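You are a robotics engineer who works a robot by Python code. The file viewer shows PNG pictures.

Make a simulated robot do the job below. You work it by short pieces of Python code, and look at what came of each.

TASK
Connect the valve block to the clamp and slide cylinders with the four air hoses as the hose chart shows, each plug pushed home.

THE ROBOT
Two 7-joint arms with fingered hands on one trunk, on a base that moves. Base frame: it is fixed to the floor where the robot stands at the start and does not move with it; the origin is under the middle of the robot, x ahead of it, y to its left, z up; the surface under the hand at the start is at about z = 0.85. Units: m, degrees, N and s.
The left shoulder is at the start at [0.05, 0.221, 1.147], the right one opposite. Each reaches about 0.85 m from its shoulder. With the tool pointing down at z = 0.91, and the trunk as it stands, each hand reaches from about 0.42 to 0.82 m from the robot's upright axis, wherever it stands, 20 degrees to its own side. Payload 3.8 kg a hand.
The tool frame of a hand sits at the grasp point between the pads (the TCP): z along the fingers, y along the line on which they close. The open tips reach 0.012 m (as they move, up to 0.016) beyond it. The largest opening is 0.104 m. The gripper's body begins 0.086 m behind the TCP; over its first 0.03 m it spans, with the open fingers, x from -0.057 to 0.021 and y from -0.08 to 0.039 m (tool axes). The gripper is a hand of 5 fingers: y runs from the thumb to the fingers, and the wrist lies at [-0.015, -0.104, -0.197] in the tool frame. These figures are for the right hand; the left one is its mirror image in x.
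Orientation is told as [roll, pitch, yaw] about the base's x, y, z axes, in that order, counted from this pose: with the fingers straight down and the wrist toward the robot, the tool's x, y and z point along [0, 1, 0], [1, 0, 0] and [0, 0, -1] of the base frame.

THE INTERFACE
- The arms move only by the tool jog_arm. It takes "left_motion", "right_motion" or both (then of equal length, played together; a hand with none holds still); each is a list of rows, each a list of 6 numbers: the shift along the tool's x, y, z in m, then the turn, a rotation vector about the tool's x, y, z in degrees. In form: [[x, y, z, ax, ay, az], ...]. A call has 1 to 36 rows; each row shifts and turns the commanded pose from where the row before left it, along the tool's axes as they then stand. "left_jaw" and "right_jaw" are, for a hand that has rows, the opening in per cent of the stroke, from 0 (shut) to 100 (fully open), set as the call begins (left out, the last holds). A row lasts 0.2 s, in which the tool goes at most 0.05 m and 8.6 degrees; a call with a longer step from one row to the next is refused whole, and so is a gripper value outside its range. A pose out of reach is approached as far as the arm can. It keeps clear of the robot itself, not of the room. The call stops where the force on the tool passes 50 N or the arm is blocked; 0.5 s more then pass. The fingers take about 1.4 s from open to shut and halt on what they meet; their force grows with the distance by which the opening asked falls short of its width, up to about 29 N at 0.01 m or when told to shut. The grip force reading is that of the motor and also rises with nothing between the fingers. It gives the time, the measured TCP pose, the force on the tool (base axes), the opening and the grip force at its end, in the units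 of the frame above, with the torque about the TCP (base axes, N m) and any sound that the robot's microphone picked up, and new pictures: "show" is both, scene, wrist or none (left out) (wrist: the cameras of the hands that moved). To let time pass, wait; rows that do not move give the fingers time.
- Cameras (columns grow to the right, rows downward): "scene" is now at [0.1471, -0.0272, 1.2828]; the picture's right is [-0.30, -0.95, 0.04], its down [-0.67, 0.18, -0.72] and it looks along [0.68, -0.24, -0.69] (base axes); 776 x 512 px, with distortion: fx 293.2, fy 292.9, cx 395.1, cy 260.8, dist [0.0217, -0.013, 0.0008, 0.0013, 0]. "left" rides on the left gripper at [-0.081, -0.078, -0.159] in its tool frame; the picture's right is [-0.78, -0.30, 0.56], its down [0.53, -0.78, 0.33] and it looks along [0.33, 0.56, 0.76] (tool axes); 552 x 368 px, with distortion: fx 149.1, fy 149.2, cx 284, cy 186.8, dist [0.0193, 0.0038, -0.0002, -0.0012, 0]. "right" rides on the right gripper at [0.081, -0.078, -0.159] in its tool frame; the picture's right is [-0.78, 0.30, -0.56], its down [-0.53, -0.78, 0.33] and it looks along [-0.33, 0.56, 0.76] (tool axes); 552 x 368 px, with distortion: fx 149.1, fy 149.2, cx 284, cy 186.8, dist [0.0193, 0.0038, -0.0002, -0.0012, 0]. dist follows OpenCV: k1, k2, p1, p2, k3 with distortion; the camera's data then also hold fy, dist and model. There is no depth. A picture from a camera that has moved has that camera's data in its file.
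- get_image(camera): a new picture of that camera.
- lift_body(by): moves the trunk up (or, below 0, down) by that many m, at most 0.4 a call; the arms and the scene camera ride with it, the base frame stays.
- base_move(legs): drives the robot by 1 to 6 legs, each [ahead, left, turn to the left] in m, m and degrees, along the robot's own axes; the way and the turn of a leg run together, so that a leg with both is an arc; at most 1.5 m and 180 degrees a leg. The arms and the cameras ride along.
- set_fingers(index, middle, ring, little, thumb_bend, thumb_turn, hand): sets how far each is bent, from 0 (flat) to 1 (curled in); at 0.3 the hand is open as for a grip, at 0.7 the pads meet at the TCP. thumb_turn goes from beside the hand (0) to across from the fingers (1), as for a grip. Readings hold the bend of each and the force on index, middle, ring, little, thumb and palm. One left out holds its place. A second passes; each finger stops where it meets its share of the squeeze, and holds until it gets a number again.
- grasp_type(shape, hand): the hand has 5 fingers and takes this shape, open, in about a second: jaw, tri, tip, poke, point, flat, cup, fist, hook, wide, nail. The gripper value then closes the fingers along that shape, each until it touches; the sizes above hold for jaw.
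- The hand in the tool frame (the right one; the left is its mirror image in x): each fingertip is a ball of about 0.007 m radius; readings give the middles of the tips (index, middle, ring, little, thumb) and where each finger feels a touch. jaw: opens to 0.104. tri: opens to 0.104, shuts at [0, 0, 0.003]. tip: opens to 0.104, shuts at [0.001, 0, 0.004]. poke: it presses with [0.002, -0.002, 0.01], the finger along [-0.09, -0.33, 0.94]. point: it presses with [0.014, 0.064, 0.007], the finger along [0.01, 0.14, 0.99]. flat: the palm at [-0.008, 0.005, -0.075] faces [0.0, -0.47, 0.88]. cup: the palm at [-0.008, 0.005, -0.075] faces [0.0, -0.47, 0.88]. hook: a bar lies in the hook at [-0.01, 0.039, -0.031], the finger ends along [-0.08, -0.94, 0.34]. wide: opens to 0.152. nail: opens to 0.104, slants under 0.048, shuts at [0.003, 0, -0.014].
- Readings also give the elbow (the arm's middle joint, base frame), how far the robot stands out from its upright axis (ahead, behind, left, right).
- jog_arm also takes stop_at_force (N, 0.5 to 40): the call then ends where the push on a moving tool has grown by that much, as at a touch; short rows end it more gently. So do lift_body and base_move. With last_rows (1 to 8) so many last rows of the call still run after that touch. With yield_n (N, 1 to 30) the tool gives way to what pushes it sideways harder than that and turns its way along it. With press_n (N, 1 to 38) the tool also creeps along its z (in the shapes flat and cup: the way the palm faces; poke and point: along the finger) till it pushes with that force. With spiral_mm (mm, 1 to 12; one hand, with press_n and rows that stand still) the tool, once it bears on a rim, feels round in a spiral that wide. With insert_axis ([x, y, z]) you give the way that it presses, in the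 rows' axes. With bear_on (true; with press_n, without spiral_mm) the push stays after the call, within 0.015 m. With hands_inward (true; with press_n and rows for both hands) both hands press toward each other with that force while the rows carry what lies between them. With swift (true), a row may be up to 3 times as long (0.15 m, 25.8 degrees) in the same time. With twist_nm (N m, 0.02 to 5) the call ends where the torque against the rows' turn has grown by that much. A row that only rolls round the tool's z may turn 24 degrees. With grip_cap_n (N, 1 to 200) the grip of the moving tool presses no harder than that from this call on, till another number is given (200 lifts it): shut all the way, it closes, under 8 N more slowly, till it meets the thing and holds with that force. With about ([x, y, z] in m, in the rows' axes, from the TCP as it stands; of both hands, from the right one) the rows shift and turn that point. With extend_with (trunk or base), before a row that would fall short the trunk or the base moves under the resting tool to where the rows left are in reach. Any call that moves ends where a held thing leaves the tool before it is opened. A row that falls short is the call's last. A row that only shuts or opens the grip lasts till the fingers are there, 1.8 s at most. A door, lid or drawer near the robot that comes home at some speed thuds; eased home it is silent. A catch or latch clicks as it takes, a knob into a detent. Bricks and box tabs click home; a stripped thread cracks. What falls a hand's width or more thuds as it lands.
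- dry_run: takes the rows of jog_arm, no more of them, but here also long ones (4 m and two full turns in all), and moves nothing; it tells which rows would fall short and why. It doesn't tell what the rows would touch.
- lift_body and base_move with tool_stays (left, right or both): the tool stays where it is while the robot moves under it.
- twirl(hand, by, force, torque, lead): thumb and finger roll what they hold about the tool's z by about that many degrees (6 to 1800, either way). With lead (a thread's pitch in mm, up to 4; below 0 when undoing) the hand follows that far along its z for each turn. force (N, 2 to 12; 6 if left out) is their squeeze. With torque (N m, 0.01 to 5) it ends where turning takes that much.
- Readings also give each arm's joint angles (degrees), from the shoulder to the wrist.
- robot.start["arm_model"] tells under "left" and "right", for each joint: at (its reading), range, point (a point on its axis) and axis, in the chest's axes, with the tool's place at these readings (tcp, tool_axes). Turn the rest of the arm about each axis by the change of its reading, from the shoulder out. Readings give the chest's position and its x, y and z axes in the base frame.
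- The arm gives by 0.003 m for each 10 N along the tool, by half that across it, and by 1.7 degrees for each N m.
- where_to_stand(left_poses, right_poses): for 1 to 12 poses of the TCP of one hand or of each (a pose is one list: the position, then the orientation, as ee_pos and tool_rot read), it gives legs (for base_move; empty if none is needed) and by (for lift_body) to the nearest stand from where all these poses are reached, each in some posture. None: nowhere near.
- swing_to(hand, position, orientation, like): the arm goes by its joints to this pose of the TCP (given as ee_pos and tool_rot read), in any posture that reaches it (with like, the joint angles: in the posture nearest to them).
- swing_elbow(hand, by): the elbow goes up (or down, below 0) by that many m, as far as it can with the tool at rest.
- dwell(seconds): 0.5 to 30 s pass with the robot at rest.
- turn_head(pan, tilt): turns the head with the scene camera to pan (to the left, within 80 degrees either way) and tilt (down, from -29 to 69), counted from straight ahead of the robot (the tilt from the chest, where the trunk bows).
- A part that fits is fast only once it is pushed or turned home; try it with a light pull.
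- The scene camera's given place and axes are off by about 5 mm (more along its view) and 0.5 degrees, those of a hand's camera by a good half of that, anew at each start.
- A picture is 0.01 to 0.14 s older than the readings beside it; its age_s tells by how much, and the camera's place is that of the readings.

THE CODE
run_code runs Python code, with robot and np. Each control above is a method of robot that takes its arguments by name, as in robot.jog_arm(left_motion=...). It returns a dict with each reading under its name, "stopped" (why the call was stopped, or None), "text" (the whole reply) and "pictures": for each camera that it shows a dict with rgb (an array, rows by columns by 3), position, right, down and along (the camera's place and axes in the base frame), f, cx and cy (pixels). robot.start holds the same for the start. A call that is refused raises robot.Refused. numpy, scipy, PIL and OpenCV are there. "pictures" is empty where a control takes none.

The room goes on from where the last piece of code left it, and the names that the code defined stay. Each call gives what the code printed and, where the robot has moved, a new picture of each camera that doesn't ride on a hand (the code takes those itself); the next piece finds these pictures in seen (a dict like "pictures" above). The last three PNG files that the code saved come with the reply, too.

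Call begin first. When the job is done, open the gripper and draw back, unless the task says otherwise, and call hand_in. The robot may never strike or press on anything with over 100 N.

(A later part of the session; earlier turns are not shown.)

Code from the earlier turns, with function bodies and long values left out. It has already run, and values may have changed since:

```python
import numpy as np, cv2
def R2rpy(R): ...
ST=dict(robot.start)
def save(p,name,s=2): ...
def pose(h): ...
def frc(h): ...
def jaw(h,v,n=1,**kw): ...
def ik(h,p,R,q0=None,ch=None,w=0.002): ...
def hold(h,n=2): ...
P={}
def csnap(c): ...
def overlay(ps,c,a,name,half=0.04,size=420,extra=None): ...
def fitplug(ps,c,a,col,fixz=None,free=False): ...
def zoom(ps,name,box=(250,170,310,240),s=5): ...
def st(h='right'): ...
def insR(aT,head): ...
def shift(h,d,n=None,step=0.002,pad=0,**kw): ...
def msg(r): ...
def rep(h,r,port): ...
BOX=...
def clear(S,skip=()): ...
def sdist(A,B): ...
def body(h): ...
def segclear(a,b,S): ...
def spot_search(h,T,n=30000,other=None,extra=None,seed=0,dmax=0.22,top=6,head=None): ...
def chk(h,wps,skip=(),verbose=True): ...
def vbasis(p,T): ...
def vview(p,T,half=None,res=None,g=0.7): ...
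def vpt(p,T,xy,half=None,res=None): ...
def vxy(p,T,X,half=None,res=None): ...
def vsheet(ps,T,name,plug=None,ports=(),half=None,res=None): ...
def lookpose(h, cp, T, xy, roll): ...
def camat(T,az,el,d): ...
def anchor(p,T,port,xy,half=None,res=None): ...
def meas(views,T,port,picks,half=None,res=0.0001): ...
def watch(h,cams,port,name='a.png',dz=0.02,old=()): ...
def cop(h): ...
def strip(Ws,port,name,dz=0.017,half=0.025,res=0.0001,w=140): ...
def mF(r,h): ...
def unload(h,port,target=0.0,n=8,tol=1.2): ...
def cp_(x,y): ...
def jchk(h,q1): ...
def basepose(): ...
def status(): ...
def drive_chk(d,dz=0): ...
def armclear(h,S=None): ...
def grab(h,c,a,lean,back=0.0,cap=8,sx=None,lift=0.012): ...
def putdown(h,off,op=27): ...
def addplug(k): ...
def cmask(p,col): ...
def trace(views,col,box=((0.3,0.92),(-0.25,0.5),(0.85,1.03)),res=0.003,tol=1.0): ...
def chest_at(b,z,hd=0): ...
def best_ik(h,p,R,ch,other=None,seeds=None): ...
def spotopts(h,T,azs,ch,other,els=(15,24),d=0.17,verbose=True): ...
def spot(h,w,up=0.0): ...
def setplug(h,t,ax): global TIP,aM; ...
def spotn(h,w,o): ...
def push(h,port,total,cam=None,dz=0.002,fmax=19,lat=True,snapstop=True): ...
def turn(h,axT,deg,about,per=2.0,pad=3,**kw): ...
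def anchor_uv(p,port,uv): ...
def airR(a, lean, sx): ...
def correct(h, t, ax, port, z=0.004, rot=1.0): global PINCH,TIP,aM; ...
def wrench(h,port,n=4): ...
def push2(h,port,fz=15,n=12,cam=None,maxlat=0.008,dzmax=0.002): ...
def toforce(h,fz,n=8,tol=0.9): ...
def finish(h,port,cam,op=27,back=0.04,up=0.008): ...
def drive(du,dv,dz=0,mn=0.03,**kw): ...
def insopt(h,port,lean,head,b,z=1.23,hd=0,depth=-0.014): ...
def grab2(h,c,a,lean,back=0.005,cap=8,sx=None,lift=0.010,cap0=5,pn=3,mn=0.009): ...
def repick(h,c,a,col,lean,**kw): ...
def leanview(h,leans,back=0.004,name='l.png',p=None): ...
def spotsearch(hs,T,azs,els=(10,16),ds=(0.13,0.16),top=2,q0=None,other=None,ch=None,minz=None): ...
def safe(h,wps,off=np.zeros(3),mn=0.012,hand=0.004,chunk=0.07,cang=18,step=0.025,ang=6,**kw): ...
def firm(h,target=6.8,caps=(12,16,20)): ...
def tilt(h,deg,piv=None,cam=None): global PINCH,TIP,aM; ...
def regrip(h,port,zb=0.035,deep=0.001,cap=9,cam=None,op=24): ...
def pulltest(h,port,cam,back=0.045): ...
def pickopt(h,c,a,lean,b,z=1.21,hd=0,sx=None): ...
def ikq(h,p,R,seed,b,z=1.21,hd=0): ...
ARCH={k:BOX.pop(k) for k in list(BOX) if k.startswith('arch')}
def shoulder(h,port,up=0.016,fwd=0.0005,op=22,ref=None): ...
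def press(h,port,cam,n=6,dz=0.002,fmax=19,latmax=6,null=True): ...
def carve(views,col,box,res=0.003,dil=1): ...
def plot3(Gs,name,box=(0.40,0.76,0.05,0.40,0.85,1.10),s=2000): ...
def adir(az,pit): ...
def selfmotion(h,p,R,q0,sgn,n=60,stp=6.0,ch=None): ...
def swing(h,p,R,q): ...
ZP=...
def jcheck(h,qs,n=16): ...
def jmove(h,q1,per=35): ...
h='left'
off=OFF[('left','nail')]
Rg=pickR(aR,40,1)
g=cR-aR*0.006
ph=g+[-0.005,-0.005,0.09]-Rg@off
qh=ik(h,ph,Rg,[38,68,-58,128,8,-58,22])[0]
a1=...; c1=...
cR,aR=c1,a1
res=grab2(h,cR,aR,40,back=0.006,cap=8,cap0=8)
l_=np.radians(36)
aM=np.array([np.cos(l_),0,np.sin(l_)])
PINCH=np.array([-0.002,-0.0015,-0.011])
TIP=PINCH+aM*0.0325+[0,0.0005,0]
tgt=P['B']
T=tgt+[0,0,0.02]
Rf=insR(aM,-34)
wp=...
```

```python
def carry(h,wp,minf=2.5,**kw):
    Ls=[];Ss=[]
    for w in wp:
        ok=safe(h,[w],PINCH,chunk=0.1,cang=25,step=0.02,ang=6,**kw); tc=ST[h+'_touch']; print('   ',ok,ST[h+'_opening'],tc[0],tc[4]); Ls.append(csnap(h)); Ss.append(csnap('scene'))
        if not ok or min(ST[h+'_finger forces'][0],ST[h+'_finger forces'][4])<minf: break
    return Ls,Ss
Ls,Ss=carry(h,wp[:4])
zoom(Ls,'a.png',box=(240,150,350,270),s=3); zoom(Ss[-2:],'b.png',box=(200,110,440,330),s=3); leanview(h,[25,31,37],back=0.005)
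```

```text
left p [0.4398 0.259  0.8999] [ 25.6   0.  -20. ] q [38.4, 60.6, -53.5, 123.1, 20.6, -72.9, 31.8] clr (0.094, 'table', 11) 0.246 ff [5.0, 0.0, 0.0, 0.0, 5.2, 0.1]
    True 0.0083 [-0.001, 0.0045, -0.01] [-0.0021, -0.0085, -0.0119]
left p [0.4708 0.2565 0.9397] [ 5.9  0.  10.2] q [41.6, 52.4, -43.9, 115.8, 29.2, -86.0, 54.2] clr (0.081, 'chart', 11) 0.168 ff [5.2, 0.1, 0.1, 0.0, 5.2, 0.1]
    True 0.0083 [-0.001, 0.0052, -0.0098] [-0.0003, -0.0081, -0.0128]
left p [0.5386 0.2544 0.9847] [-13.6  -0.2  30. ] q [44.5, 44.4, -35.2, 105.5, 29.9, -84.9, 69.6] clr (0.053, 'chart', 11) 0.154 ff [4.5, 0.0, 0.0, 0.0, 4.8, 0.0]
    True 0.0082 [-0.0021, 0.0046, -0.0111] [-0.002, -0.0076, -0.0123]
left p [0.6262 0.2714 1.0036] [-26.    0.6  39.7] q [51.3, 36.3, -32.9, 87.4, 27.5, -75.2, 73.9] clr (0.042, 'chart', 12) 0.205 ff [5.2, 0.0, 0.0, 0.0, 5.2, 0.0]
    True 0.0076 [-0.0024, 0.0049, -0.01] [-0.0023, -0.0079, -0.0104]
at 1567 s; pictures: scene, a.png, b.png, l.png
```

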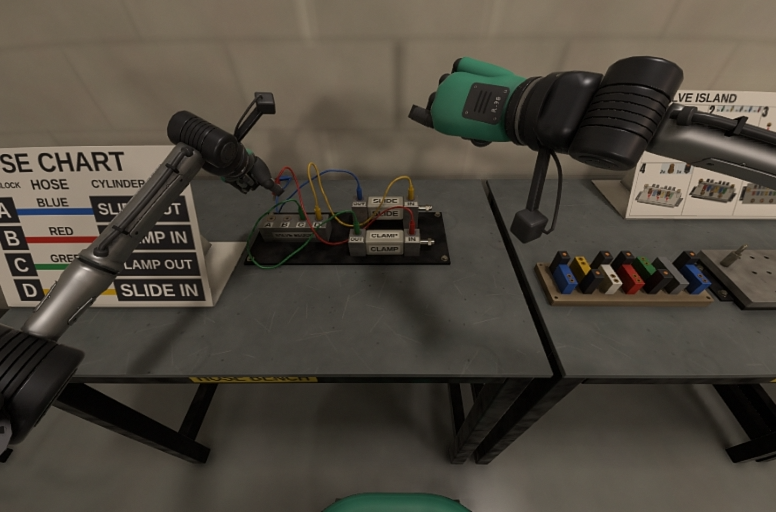

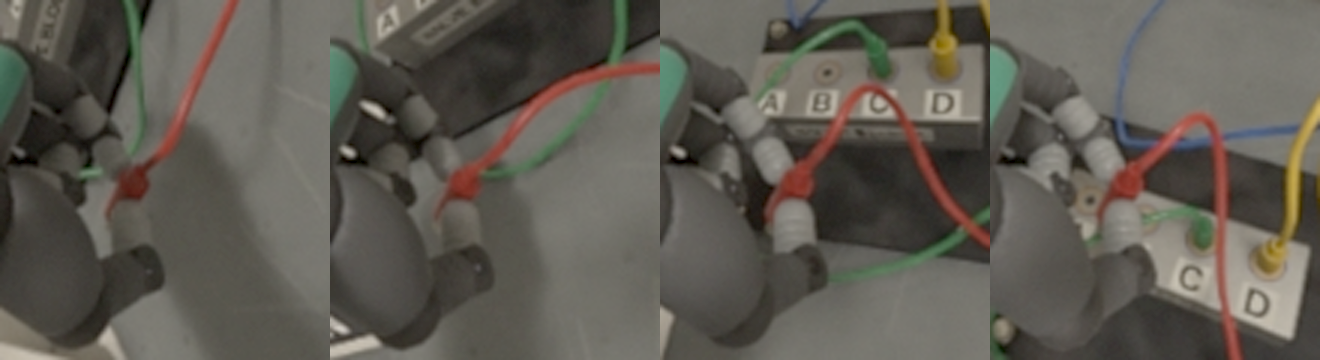

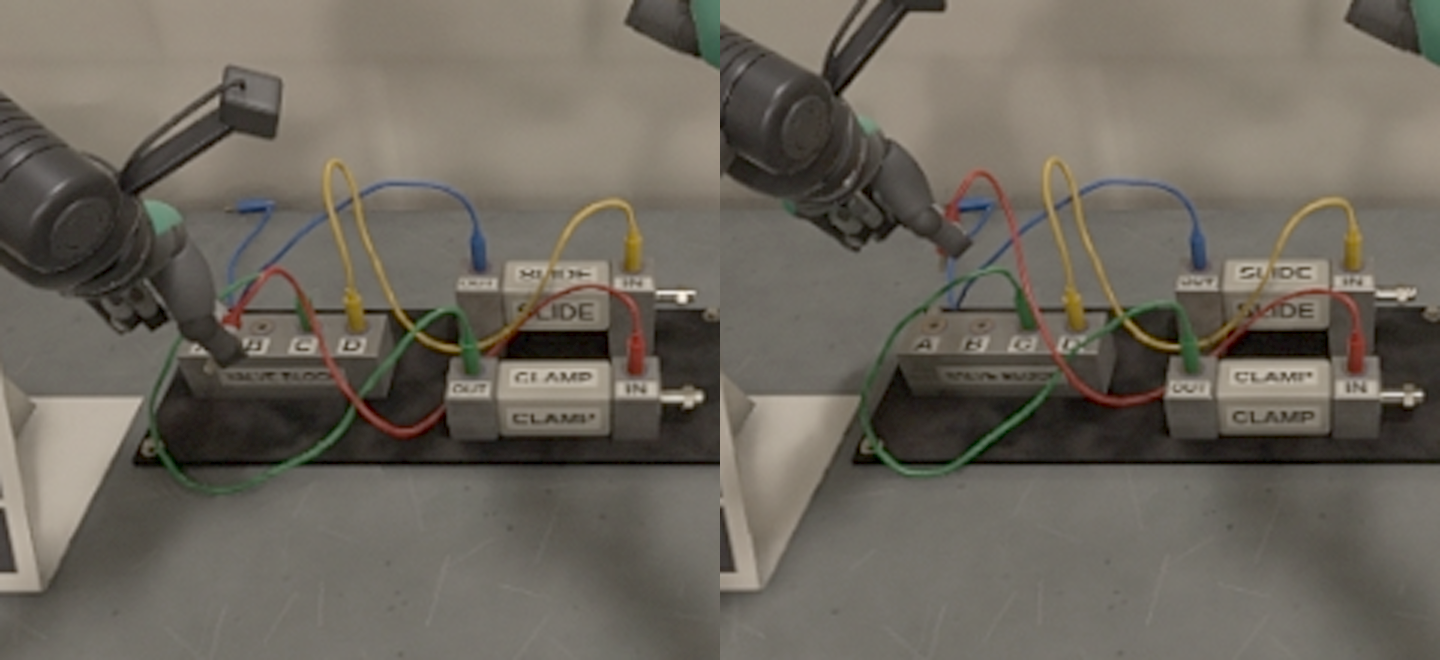

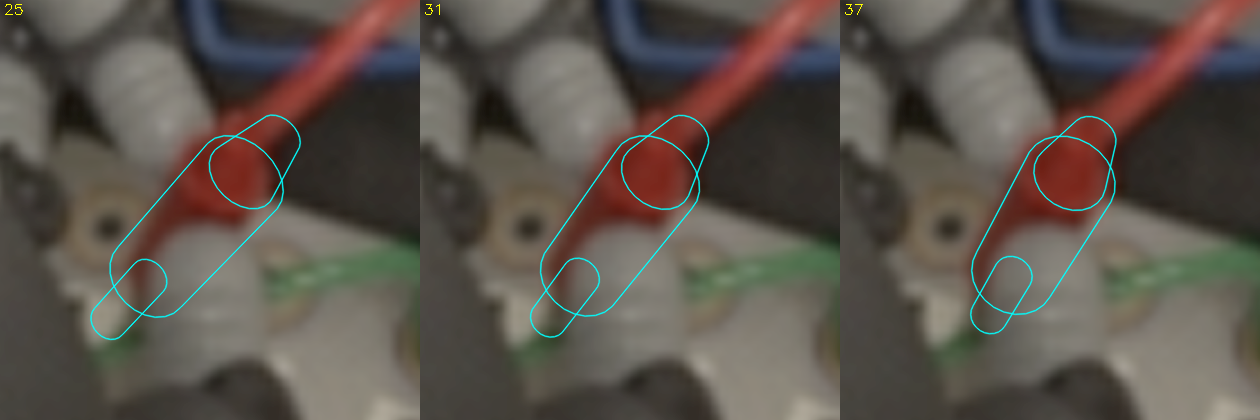

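```python
l_=np.radians(34); aM=np.array([np.cos(l_),0,np.sin(l_)]); TIP=PINCH+aM*0.032+[0,0.0005,0]; Rf=insR(aM,-34)
wq=[([0.66,0.283,0.985],airR(adir(140,76),34,1)),(tgt+[0.004,0.001,0.03]-Rf@(TIP-PINCH),Rf),(tgt+[0,0,0.015]-Rf@(TIP-PINCH),Rf)]
Ls,Ss=carry(h,wq,stop_at_force=4)
zoom(Ls,'a.png',box=(240,150,350,270),s=4); zoom(Ss[-2:],'b.png',box=(200,110,440,330),s=3); leanview(h,[25,31,37],back=0.005); print(frc(h))
```

```text
left p [0.6584 0.2823 0.9868] [-42.2  -0.8  49.9] q [44.3, 33.3, -28.5, 84.4, 16.9, -60.3, 89.7] clr (0.035, 'chart', 13) 0.237 ff [5.0, 0.0, 0.1, 0.0, 5.2, 0.0]
    True 0.0076 [-0.0026, 0.0058, -0.0104] [-0.0019, -0.0087, -0.011]
left p [0.6522 0.2772 0.966 ] [-55.7   0.4  56.1] q [34.1, 31.5, -24.5, 88.4, 4.8, -49.8, 106.4] clr (0.041, 'chart', 13) 0.245 ff [5.1, 0.0, 0.1, 0.0, 5.1, 0.0]
    True 0.0076 [-0.0027, 0.0059, -0.0099] [-0.0025, -0.0084, -0.0109]
left p [0.6488 0.2791 0.9525] [-56.1   0.1  56.4] q [32.0, 30.9, -24.1, 88.0, 2.3, -47.9, 108.0] clr (0.04, 'chart', 13) 0.249 ff [5.2, 0.0, 0.0, 0.1, 5.3, 0.1]
    True 0.0076 [-0.0021, 0.0047, -0.011] [-0.0025, -0.0076, -0.0107]
[-0.8211  0.2139  0.2   ]
at 1571 s; pictures: scene, a.png, b.png, l.png
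```

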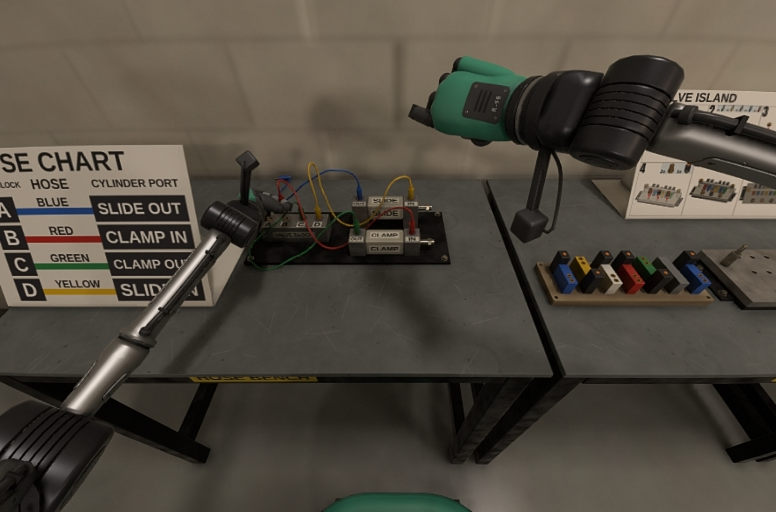

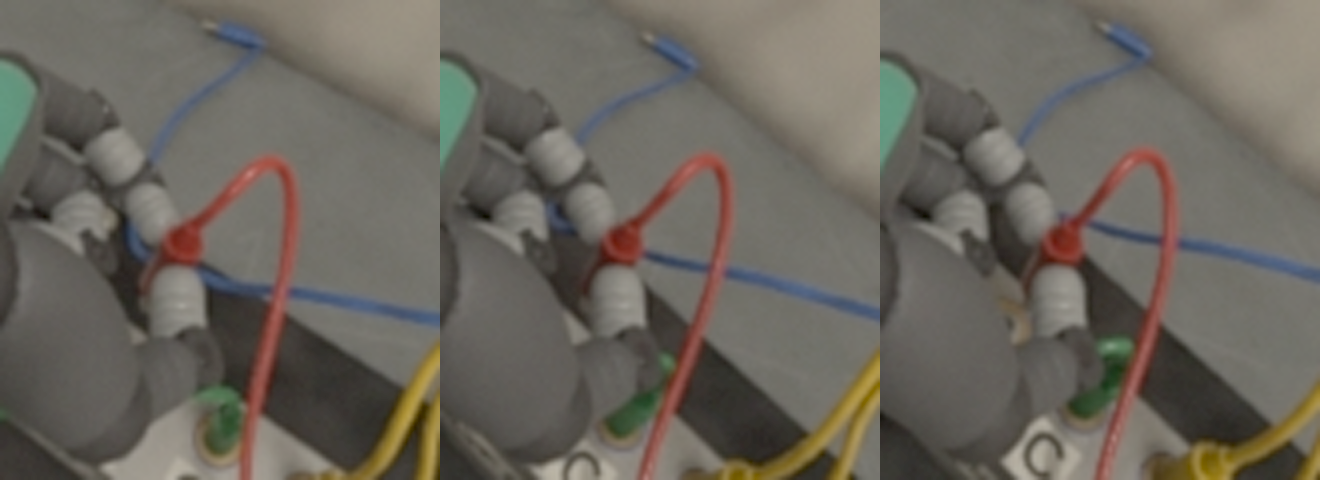

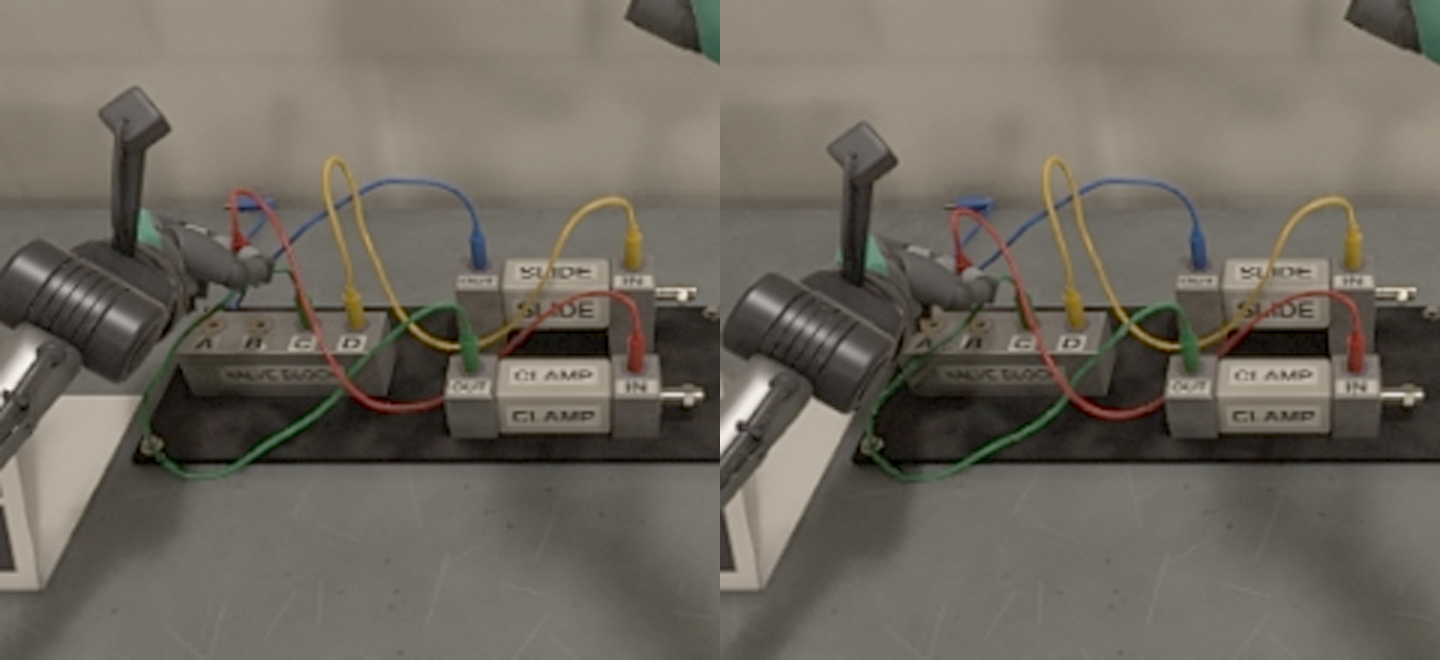

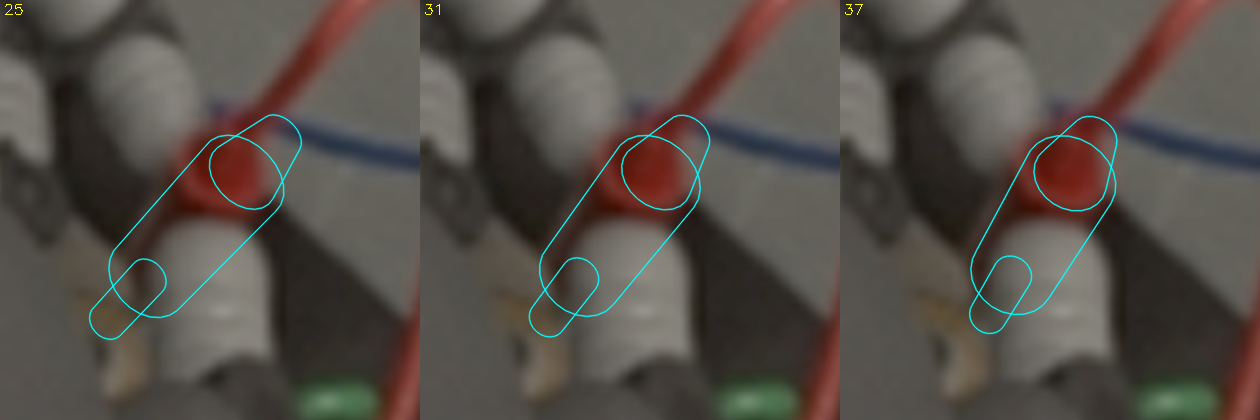

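```python
BOX.update(ARCH)
for az,el,d,xy in [(-125,19,0.255,(-1.0,-0.9)),(-135,17,0.255,(-1.0,-0.8)),(-118,19,0.265,(-1.0,-0.8))]:
    w=lookpose('right',camat(T,az,el,d),T,xy,-25); print(az,w[0],np.round(R2rpy(w[1])))
    chk('right',[([0.64,0.04,1.18],w[1]),(w[0]+[0,0,0.05],w[1]),w])
for k in ARCH: BOX.pop(k)
```

```text
-125 [0.6771 0.1259 1.0963] [-84. -24.  90.]
chk [('archY2', (0.005, 1)), ('archG', (0.041, 15)), ('archB', (0.047, 3))] arm-arm 0.086 ikerr 0.0 q [ 56.   3. -50.  68. -34.  -8.   5.] | every row is in reach
-135 [0.6435 0.1302 1.0947] [-86. -25.  84.]
chk [('archY2', (0.003, 1)), ('archY', (0.054, 3)), ('archB', (0.066, 3))] arm-arm 0.059 ikerr 0.0 q [ 58.   8. -63.  77. -50. -26.  28.] | every row is in reach
-118 [0.6853 0.1322 1.1016] [-84. -24. 101.]
chk [('archY2', (0.009, 0)), ('archG', (0.04, 15)), ('archR', (0.046, 15))] arm-arm 0.092 ikerr 0.0 q [ 64.   7. -58.  60.  -2.   7. -15.] | every row is in reach
at 1571 s; pictures: scene
```

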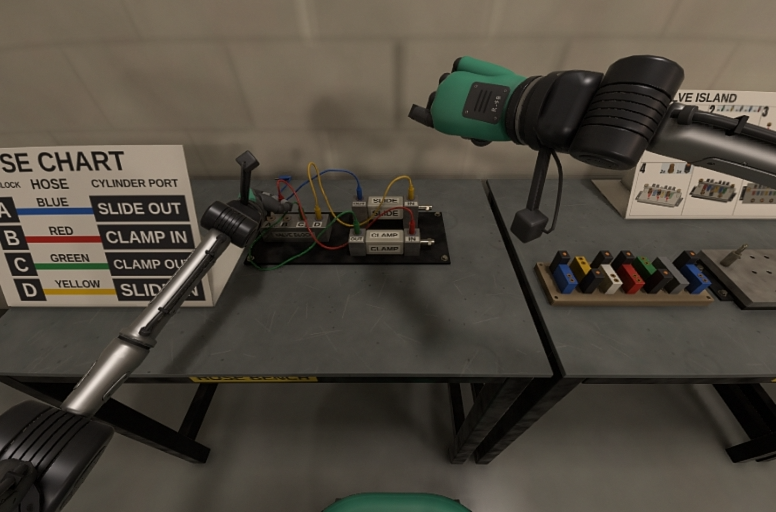

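```python
w=lookpose('right',camat(T,-128,20,0.255),T,(-1.0,-0.8),-25)
safe('right',[([0.64,0.04,1.18],w[1])],mn=0.015,chunk=0.1,cang=25,step=0.03,ang=7)
spot('right',w,up=0.04); st(h)
W=watch(h,['right','left'],tgt); save(W[0],'b.png',2)
```

```text
right p [0.6393 0.0389 1.1802] [-83.9 -22.6  90.6] q [69.6, 29.6, -64.3, 92.9, -9.9, -18.3, 6.9] clr (0.162, 'plugCI', 15) 0.168 ff [0.0, 0.0, 0.1, 0.1, 0.0, 0.0]
right p [0.6698 0.1389 1.1008] [-83.8 -22.6  90.7] q [57.6, 4.2, -53.6, 69.4, -31.7, -10.2, 4.9] clr (0.087, 'plugCO', 15) 0.071 ff [0.1, 0.0, 0.1, 0.0, 0.0, 0.0]
1577.0 None 0.0076 6.1 [5.1, 0.1, 0.1, 0.0, 5.2, 0.1] [[-0.0021, 0.005, -0.0114], None, None, None, [-0.0015, -0.0081, -0.0117]]
model tip-port [ 1.   1.4 16.2] axis [ 0.0005 -0.0024 -1.    ]
at 1577 s; pictures: scene, a.png, b.png
```

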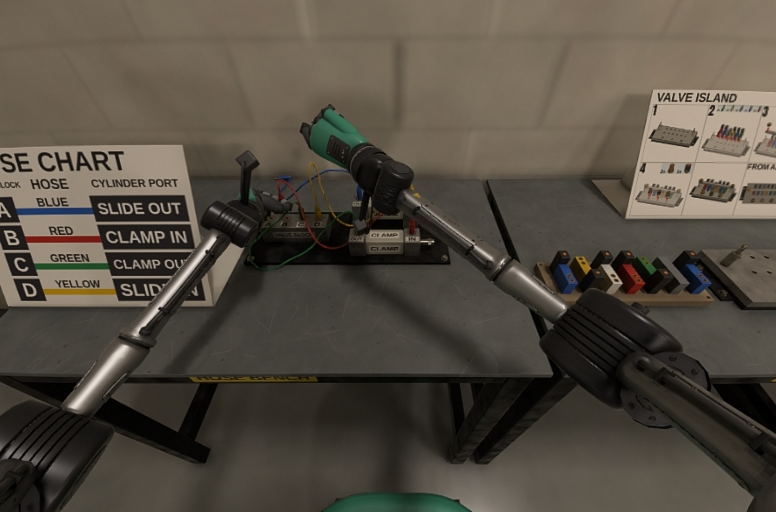

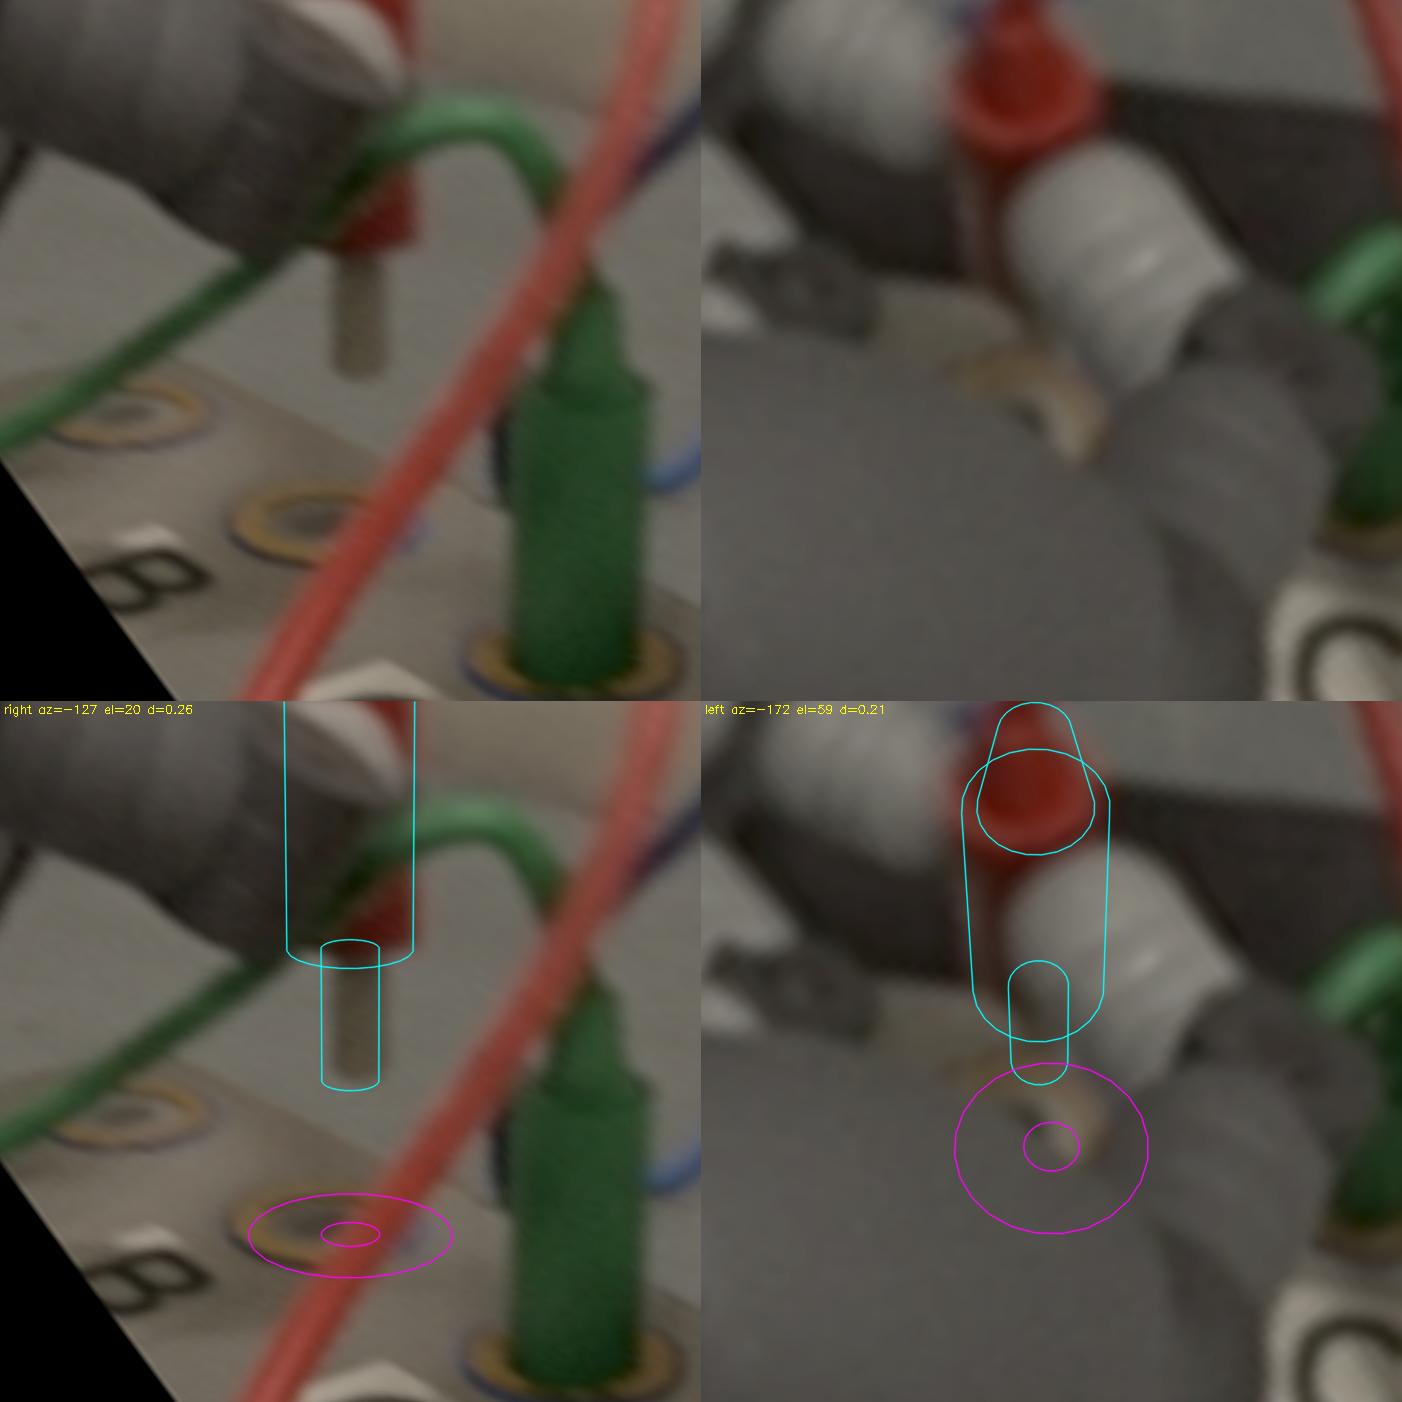

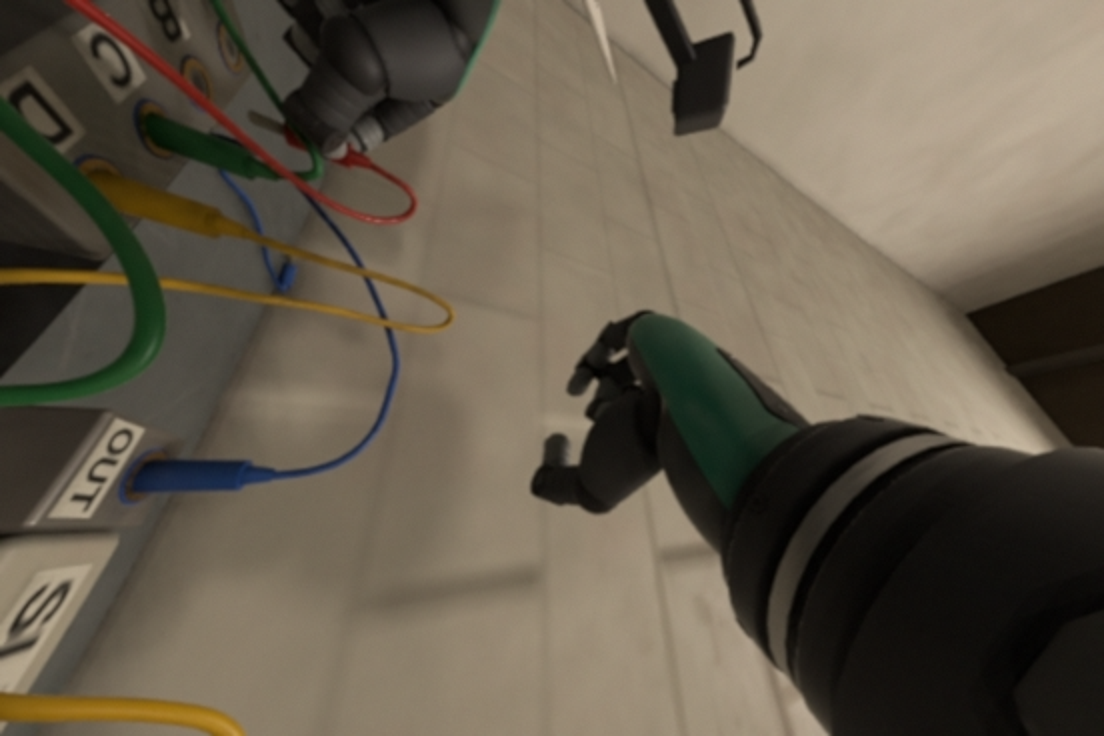

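```python
p,R=pose(h); tipnow=p+R@TIP
d=np.array([-0.0042,0.0004,-0.0115])
r=shift(h,d,step=0.002,pad=2,stop_at_force=4); st(h); print(frc(h))
tgt=P['B']+[-0.003,0.002,0]
W=watch(h,['right','left'],tgt)
```

```text
1579.0 None 0.0076 5.8 [5.1, 0.1, 0.0, 0.0, 5.2, 0.1] [[-0.0022, 0.0049, -0.0113], None, None, None, [-0.0019, -0.0082, -0.0112]]
[-0.2024  0.345   1.2   ]
model tip-port [-0.2 -1.1  3.1] axis [ 0.0005 -0.0024 -1.    ]
at 1579 s; pictures: scene, a.png
```

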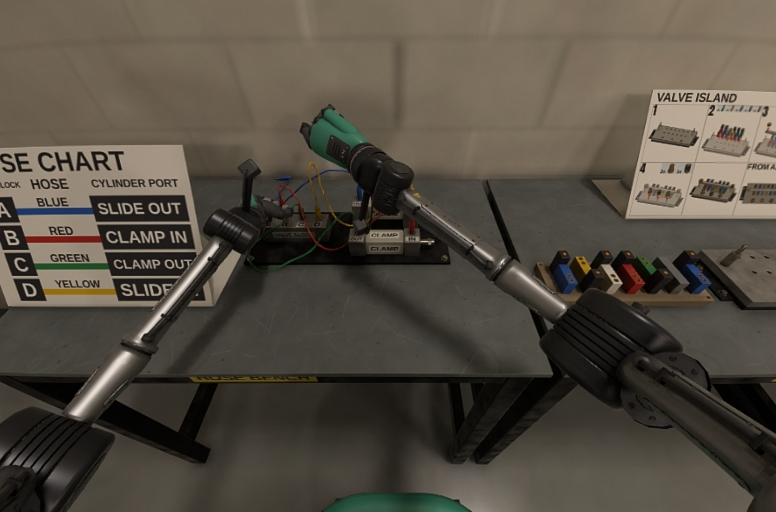

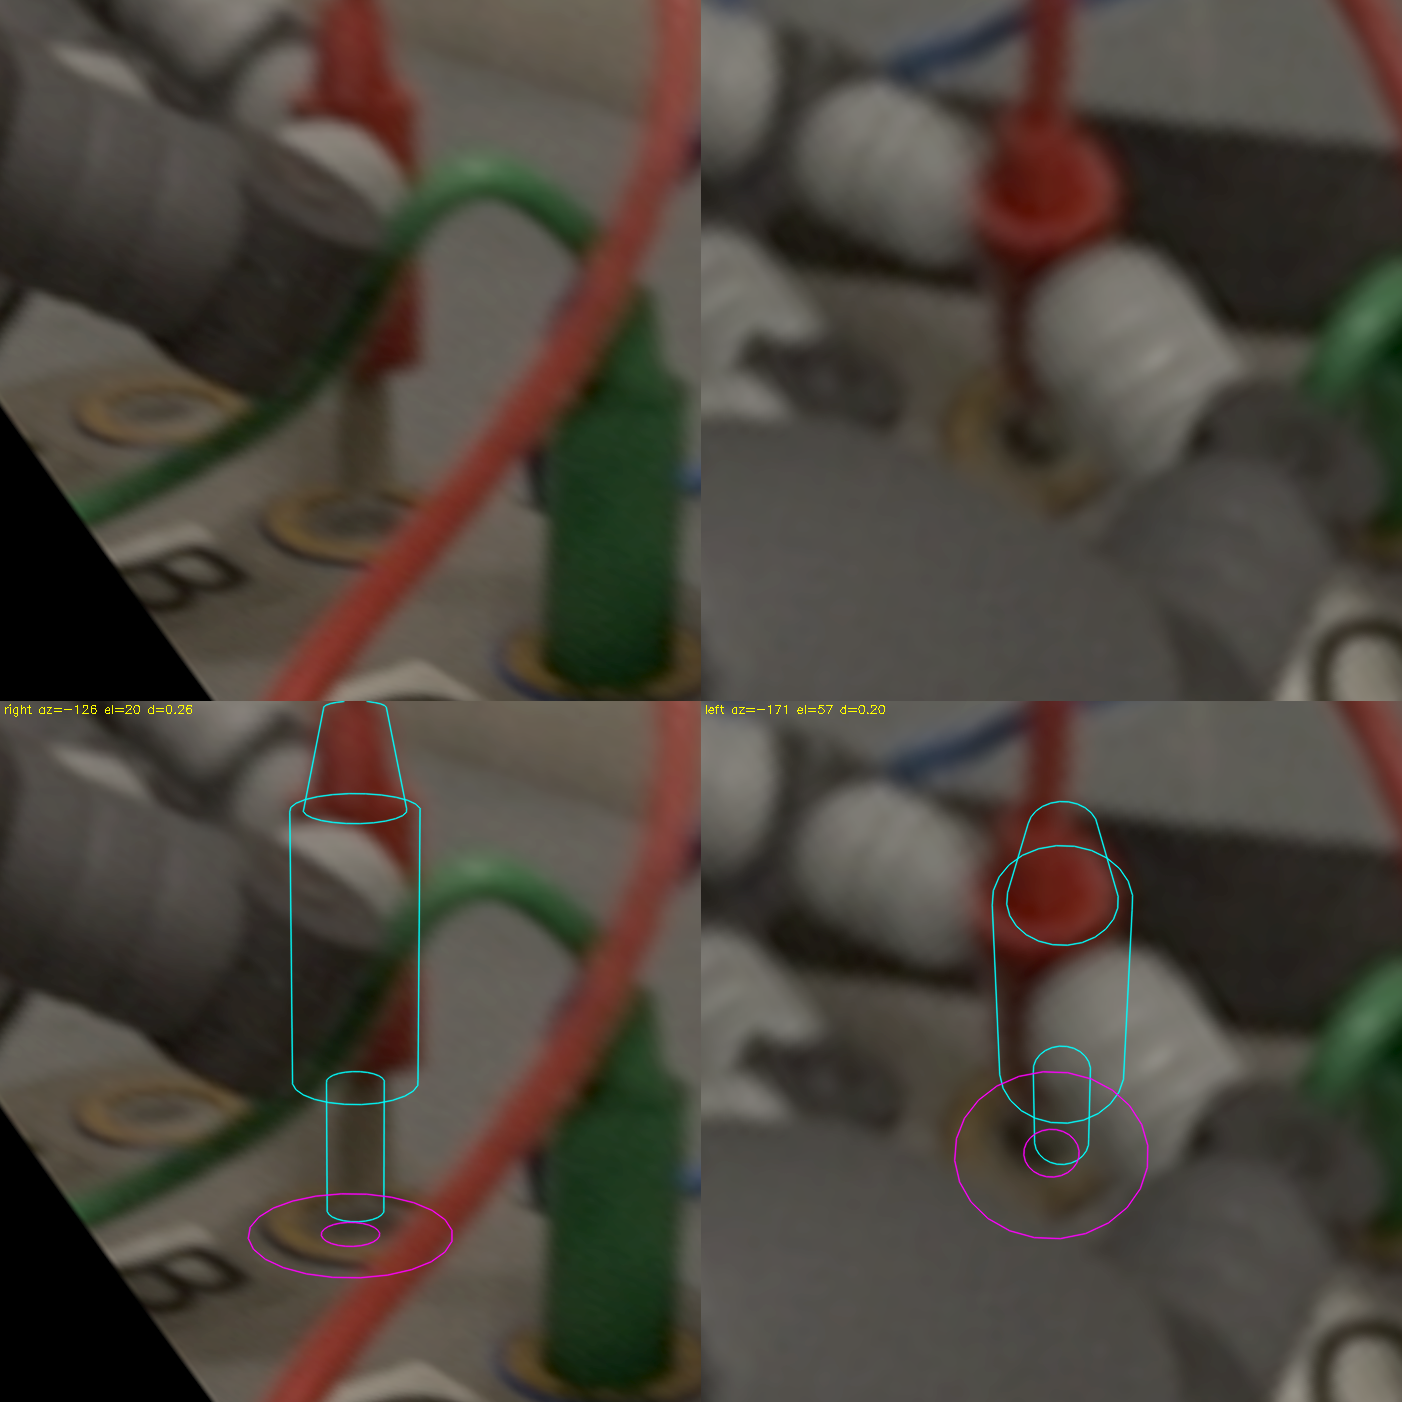

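```python
r=shift(h,[0.0001,0.0019,-0.0012],step=0.001,pad=2); st(h); print(frc(h))
W=watch(h,['right','left'],tgt)
```

```text
1580.1 None 0.0076 6.1 [5.0, 0.0, 0.0, 0.1, 5.2, 0.0] [[-0.0021, 0.0058, -0.0109], None, None, None, [-0.0017, -0.0082, -0.0111]]
[-0.0541  1.4755  1.    ]
model tip-port [1.3 1.4 1.2] axis [ 0.0005 -0.0024 -1.    ]
at 1580 s; pictures: scene, a.png
```

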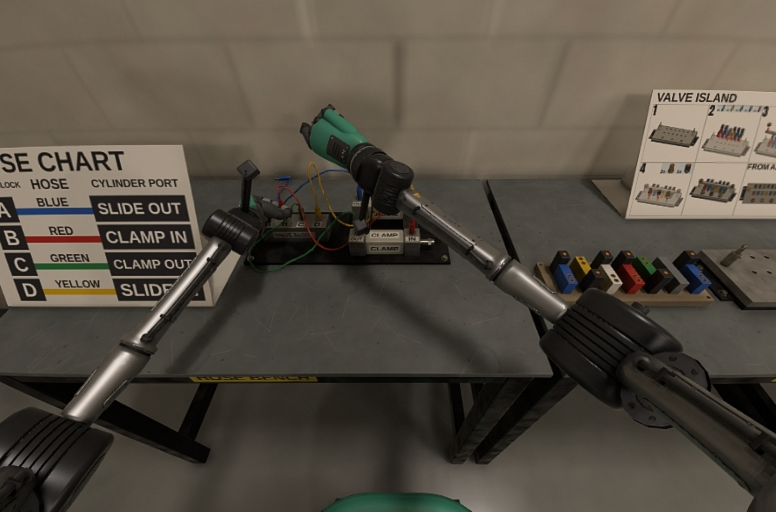

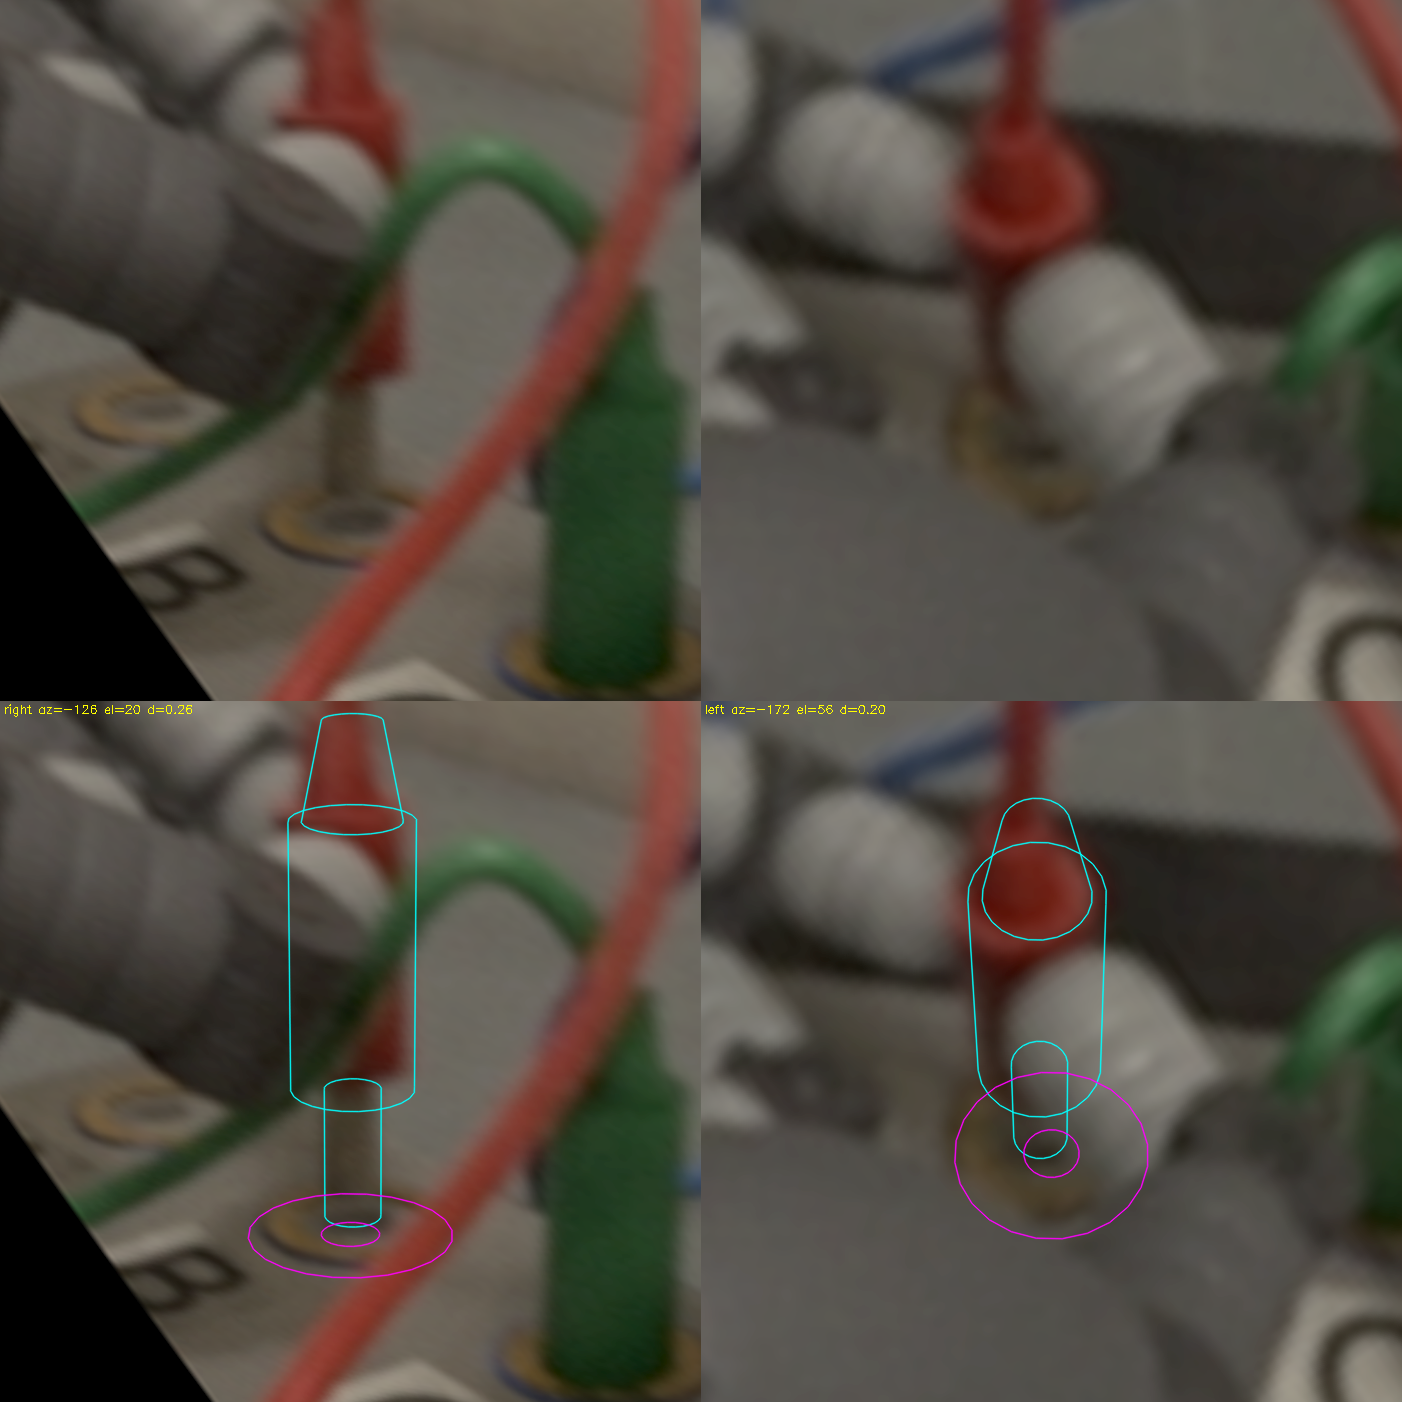

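```python
r=shift(h,[0.0002,-0.0002,-0.0055],step=0.001,pad=2,stop_at_force=3); rep(h,r,tgt); W1=csnap('right')
jaw(h,0,1,grip_cap_n=9); st(h)
Ws,res=push(h,tgt,0.004,'right',dz=0.002,fmax=6)
strip([W1]+Ws,tgt,'a.png',dz=0.02,half=0.03,w=200)
```

```text
1582.2 tip [-0.3  1.5 -2.4] F [0.3 0.6 2. ] open 0.0066 ff [9.5, 0.0, 0.0, 0.0, 9.0, 0.0] 
1582.9 None 0.0063 4.3 [7.5, 0.1, 0.1, 0.0, 6.7, 0.0] [[-0.0008, 0.0045, -0.0104], None, None, None, [-0.0015, -0.008, -0.01]]
1584.5 tip [-0.8  0.8 -3.4] F [0.4 0.6 1.8] open 0.0068 ff [5.2, 0.0, 0.0, 0.0, 4.7, 0.1] 
1586.0 tip [-0.7  0.1 -4.7] F [0.4 1.3 3.4] open 0.0066 ff [9.7, 0.0, 0.1, 0.0, 8.6, 0.0] 
end 4.0
at 1586 s; pictures: scene, a.png
```

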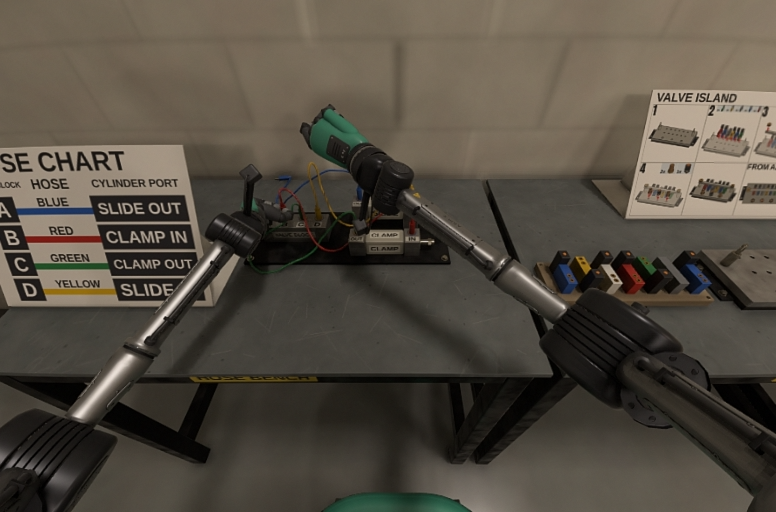

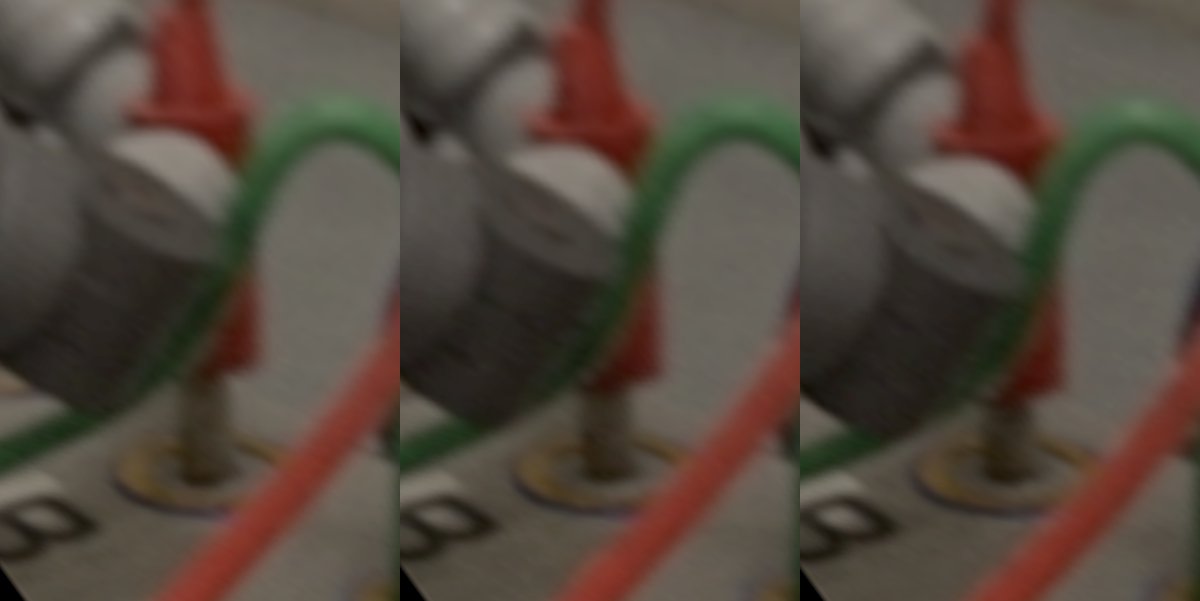

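```python
shift(h,[0.0006,-0.0002,0],pad=1)
print(tilt(h,11)); W0=csnap('right'); st(h); print(armclear(h))
jaw(h,0,1,grip_cap_n=11)
Ws,res=push2(h,tgt,fz=9,n=2,cam='right',dzmax=0.0025)
strip([W0]+Ws,tgt,'a.png',dz=0.02,half=0.03,w=200)
```

```text
arm-arm 0.046 [('valve', (0.037, 0)), ('chart', (0.046, 2))] [('valve', (0.008, 6)), ('plugC', (0.009, 1))]
1588.5 tip [ 0.5  0.6 -7.1] F [0.8 0.7 2.4] open 0.0066 ff [9.3, 0.1, 0.0, 0.0, 8.0, 0.0] 
True
1588.5 None 0.0066 9.0 [9.3, 0.1, 0.0, 0.0, 8.0, 0.0] [[-0.0012, 0.0049, -0.0092], None, None, None, [-0.0012, -0.0085, -0.0101]]
(0.035, 'valve', 11)
1591.8 tip [ 0.1  0.1 -7.9] F [-0.4  0.   4.3] Mj [-0.04  0.01] lat [-0.1  1. ] ff [10.5, 0.1, 0.1, 0.1, 10.7, 0.0]  
1593.9 tip [-0.8  1.1 -9.7] F [ 0.1 -0.1  4.2] Mj [-0.02 -0.01] lat [0.1 1.8] ff [10.6, 0.0, 0.0, 0.0, 10.5, 0.0]  
end
at 1594 s; pictures: scene, a.png
```

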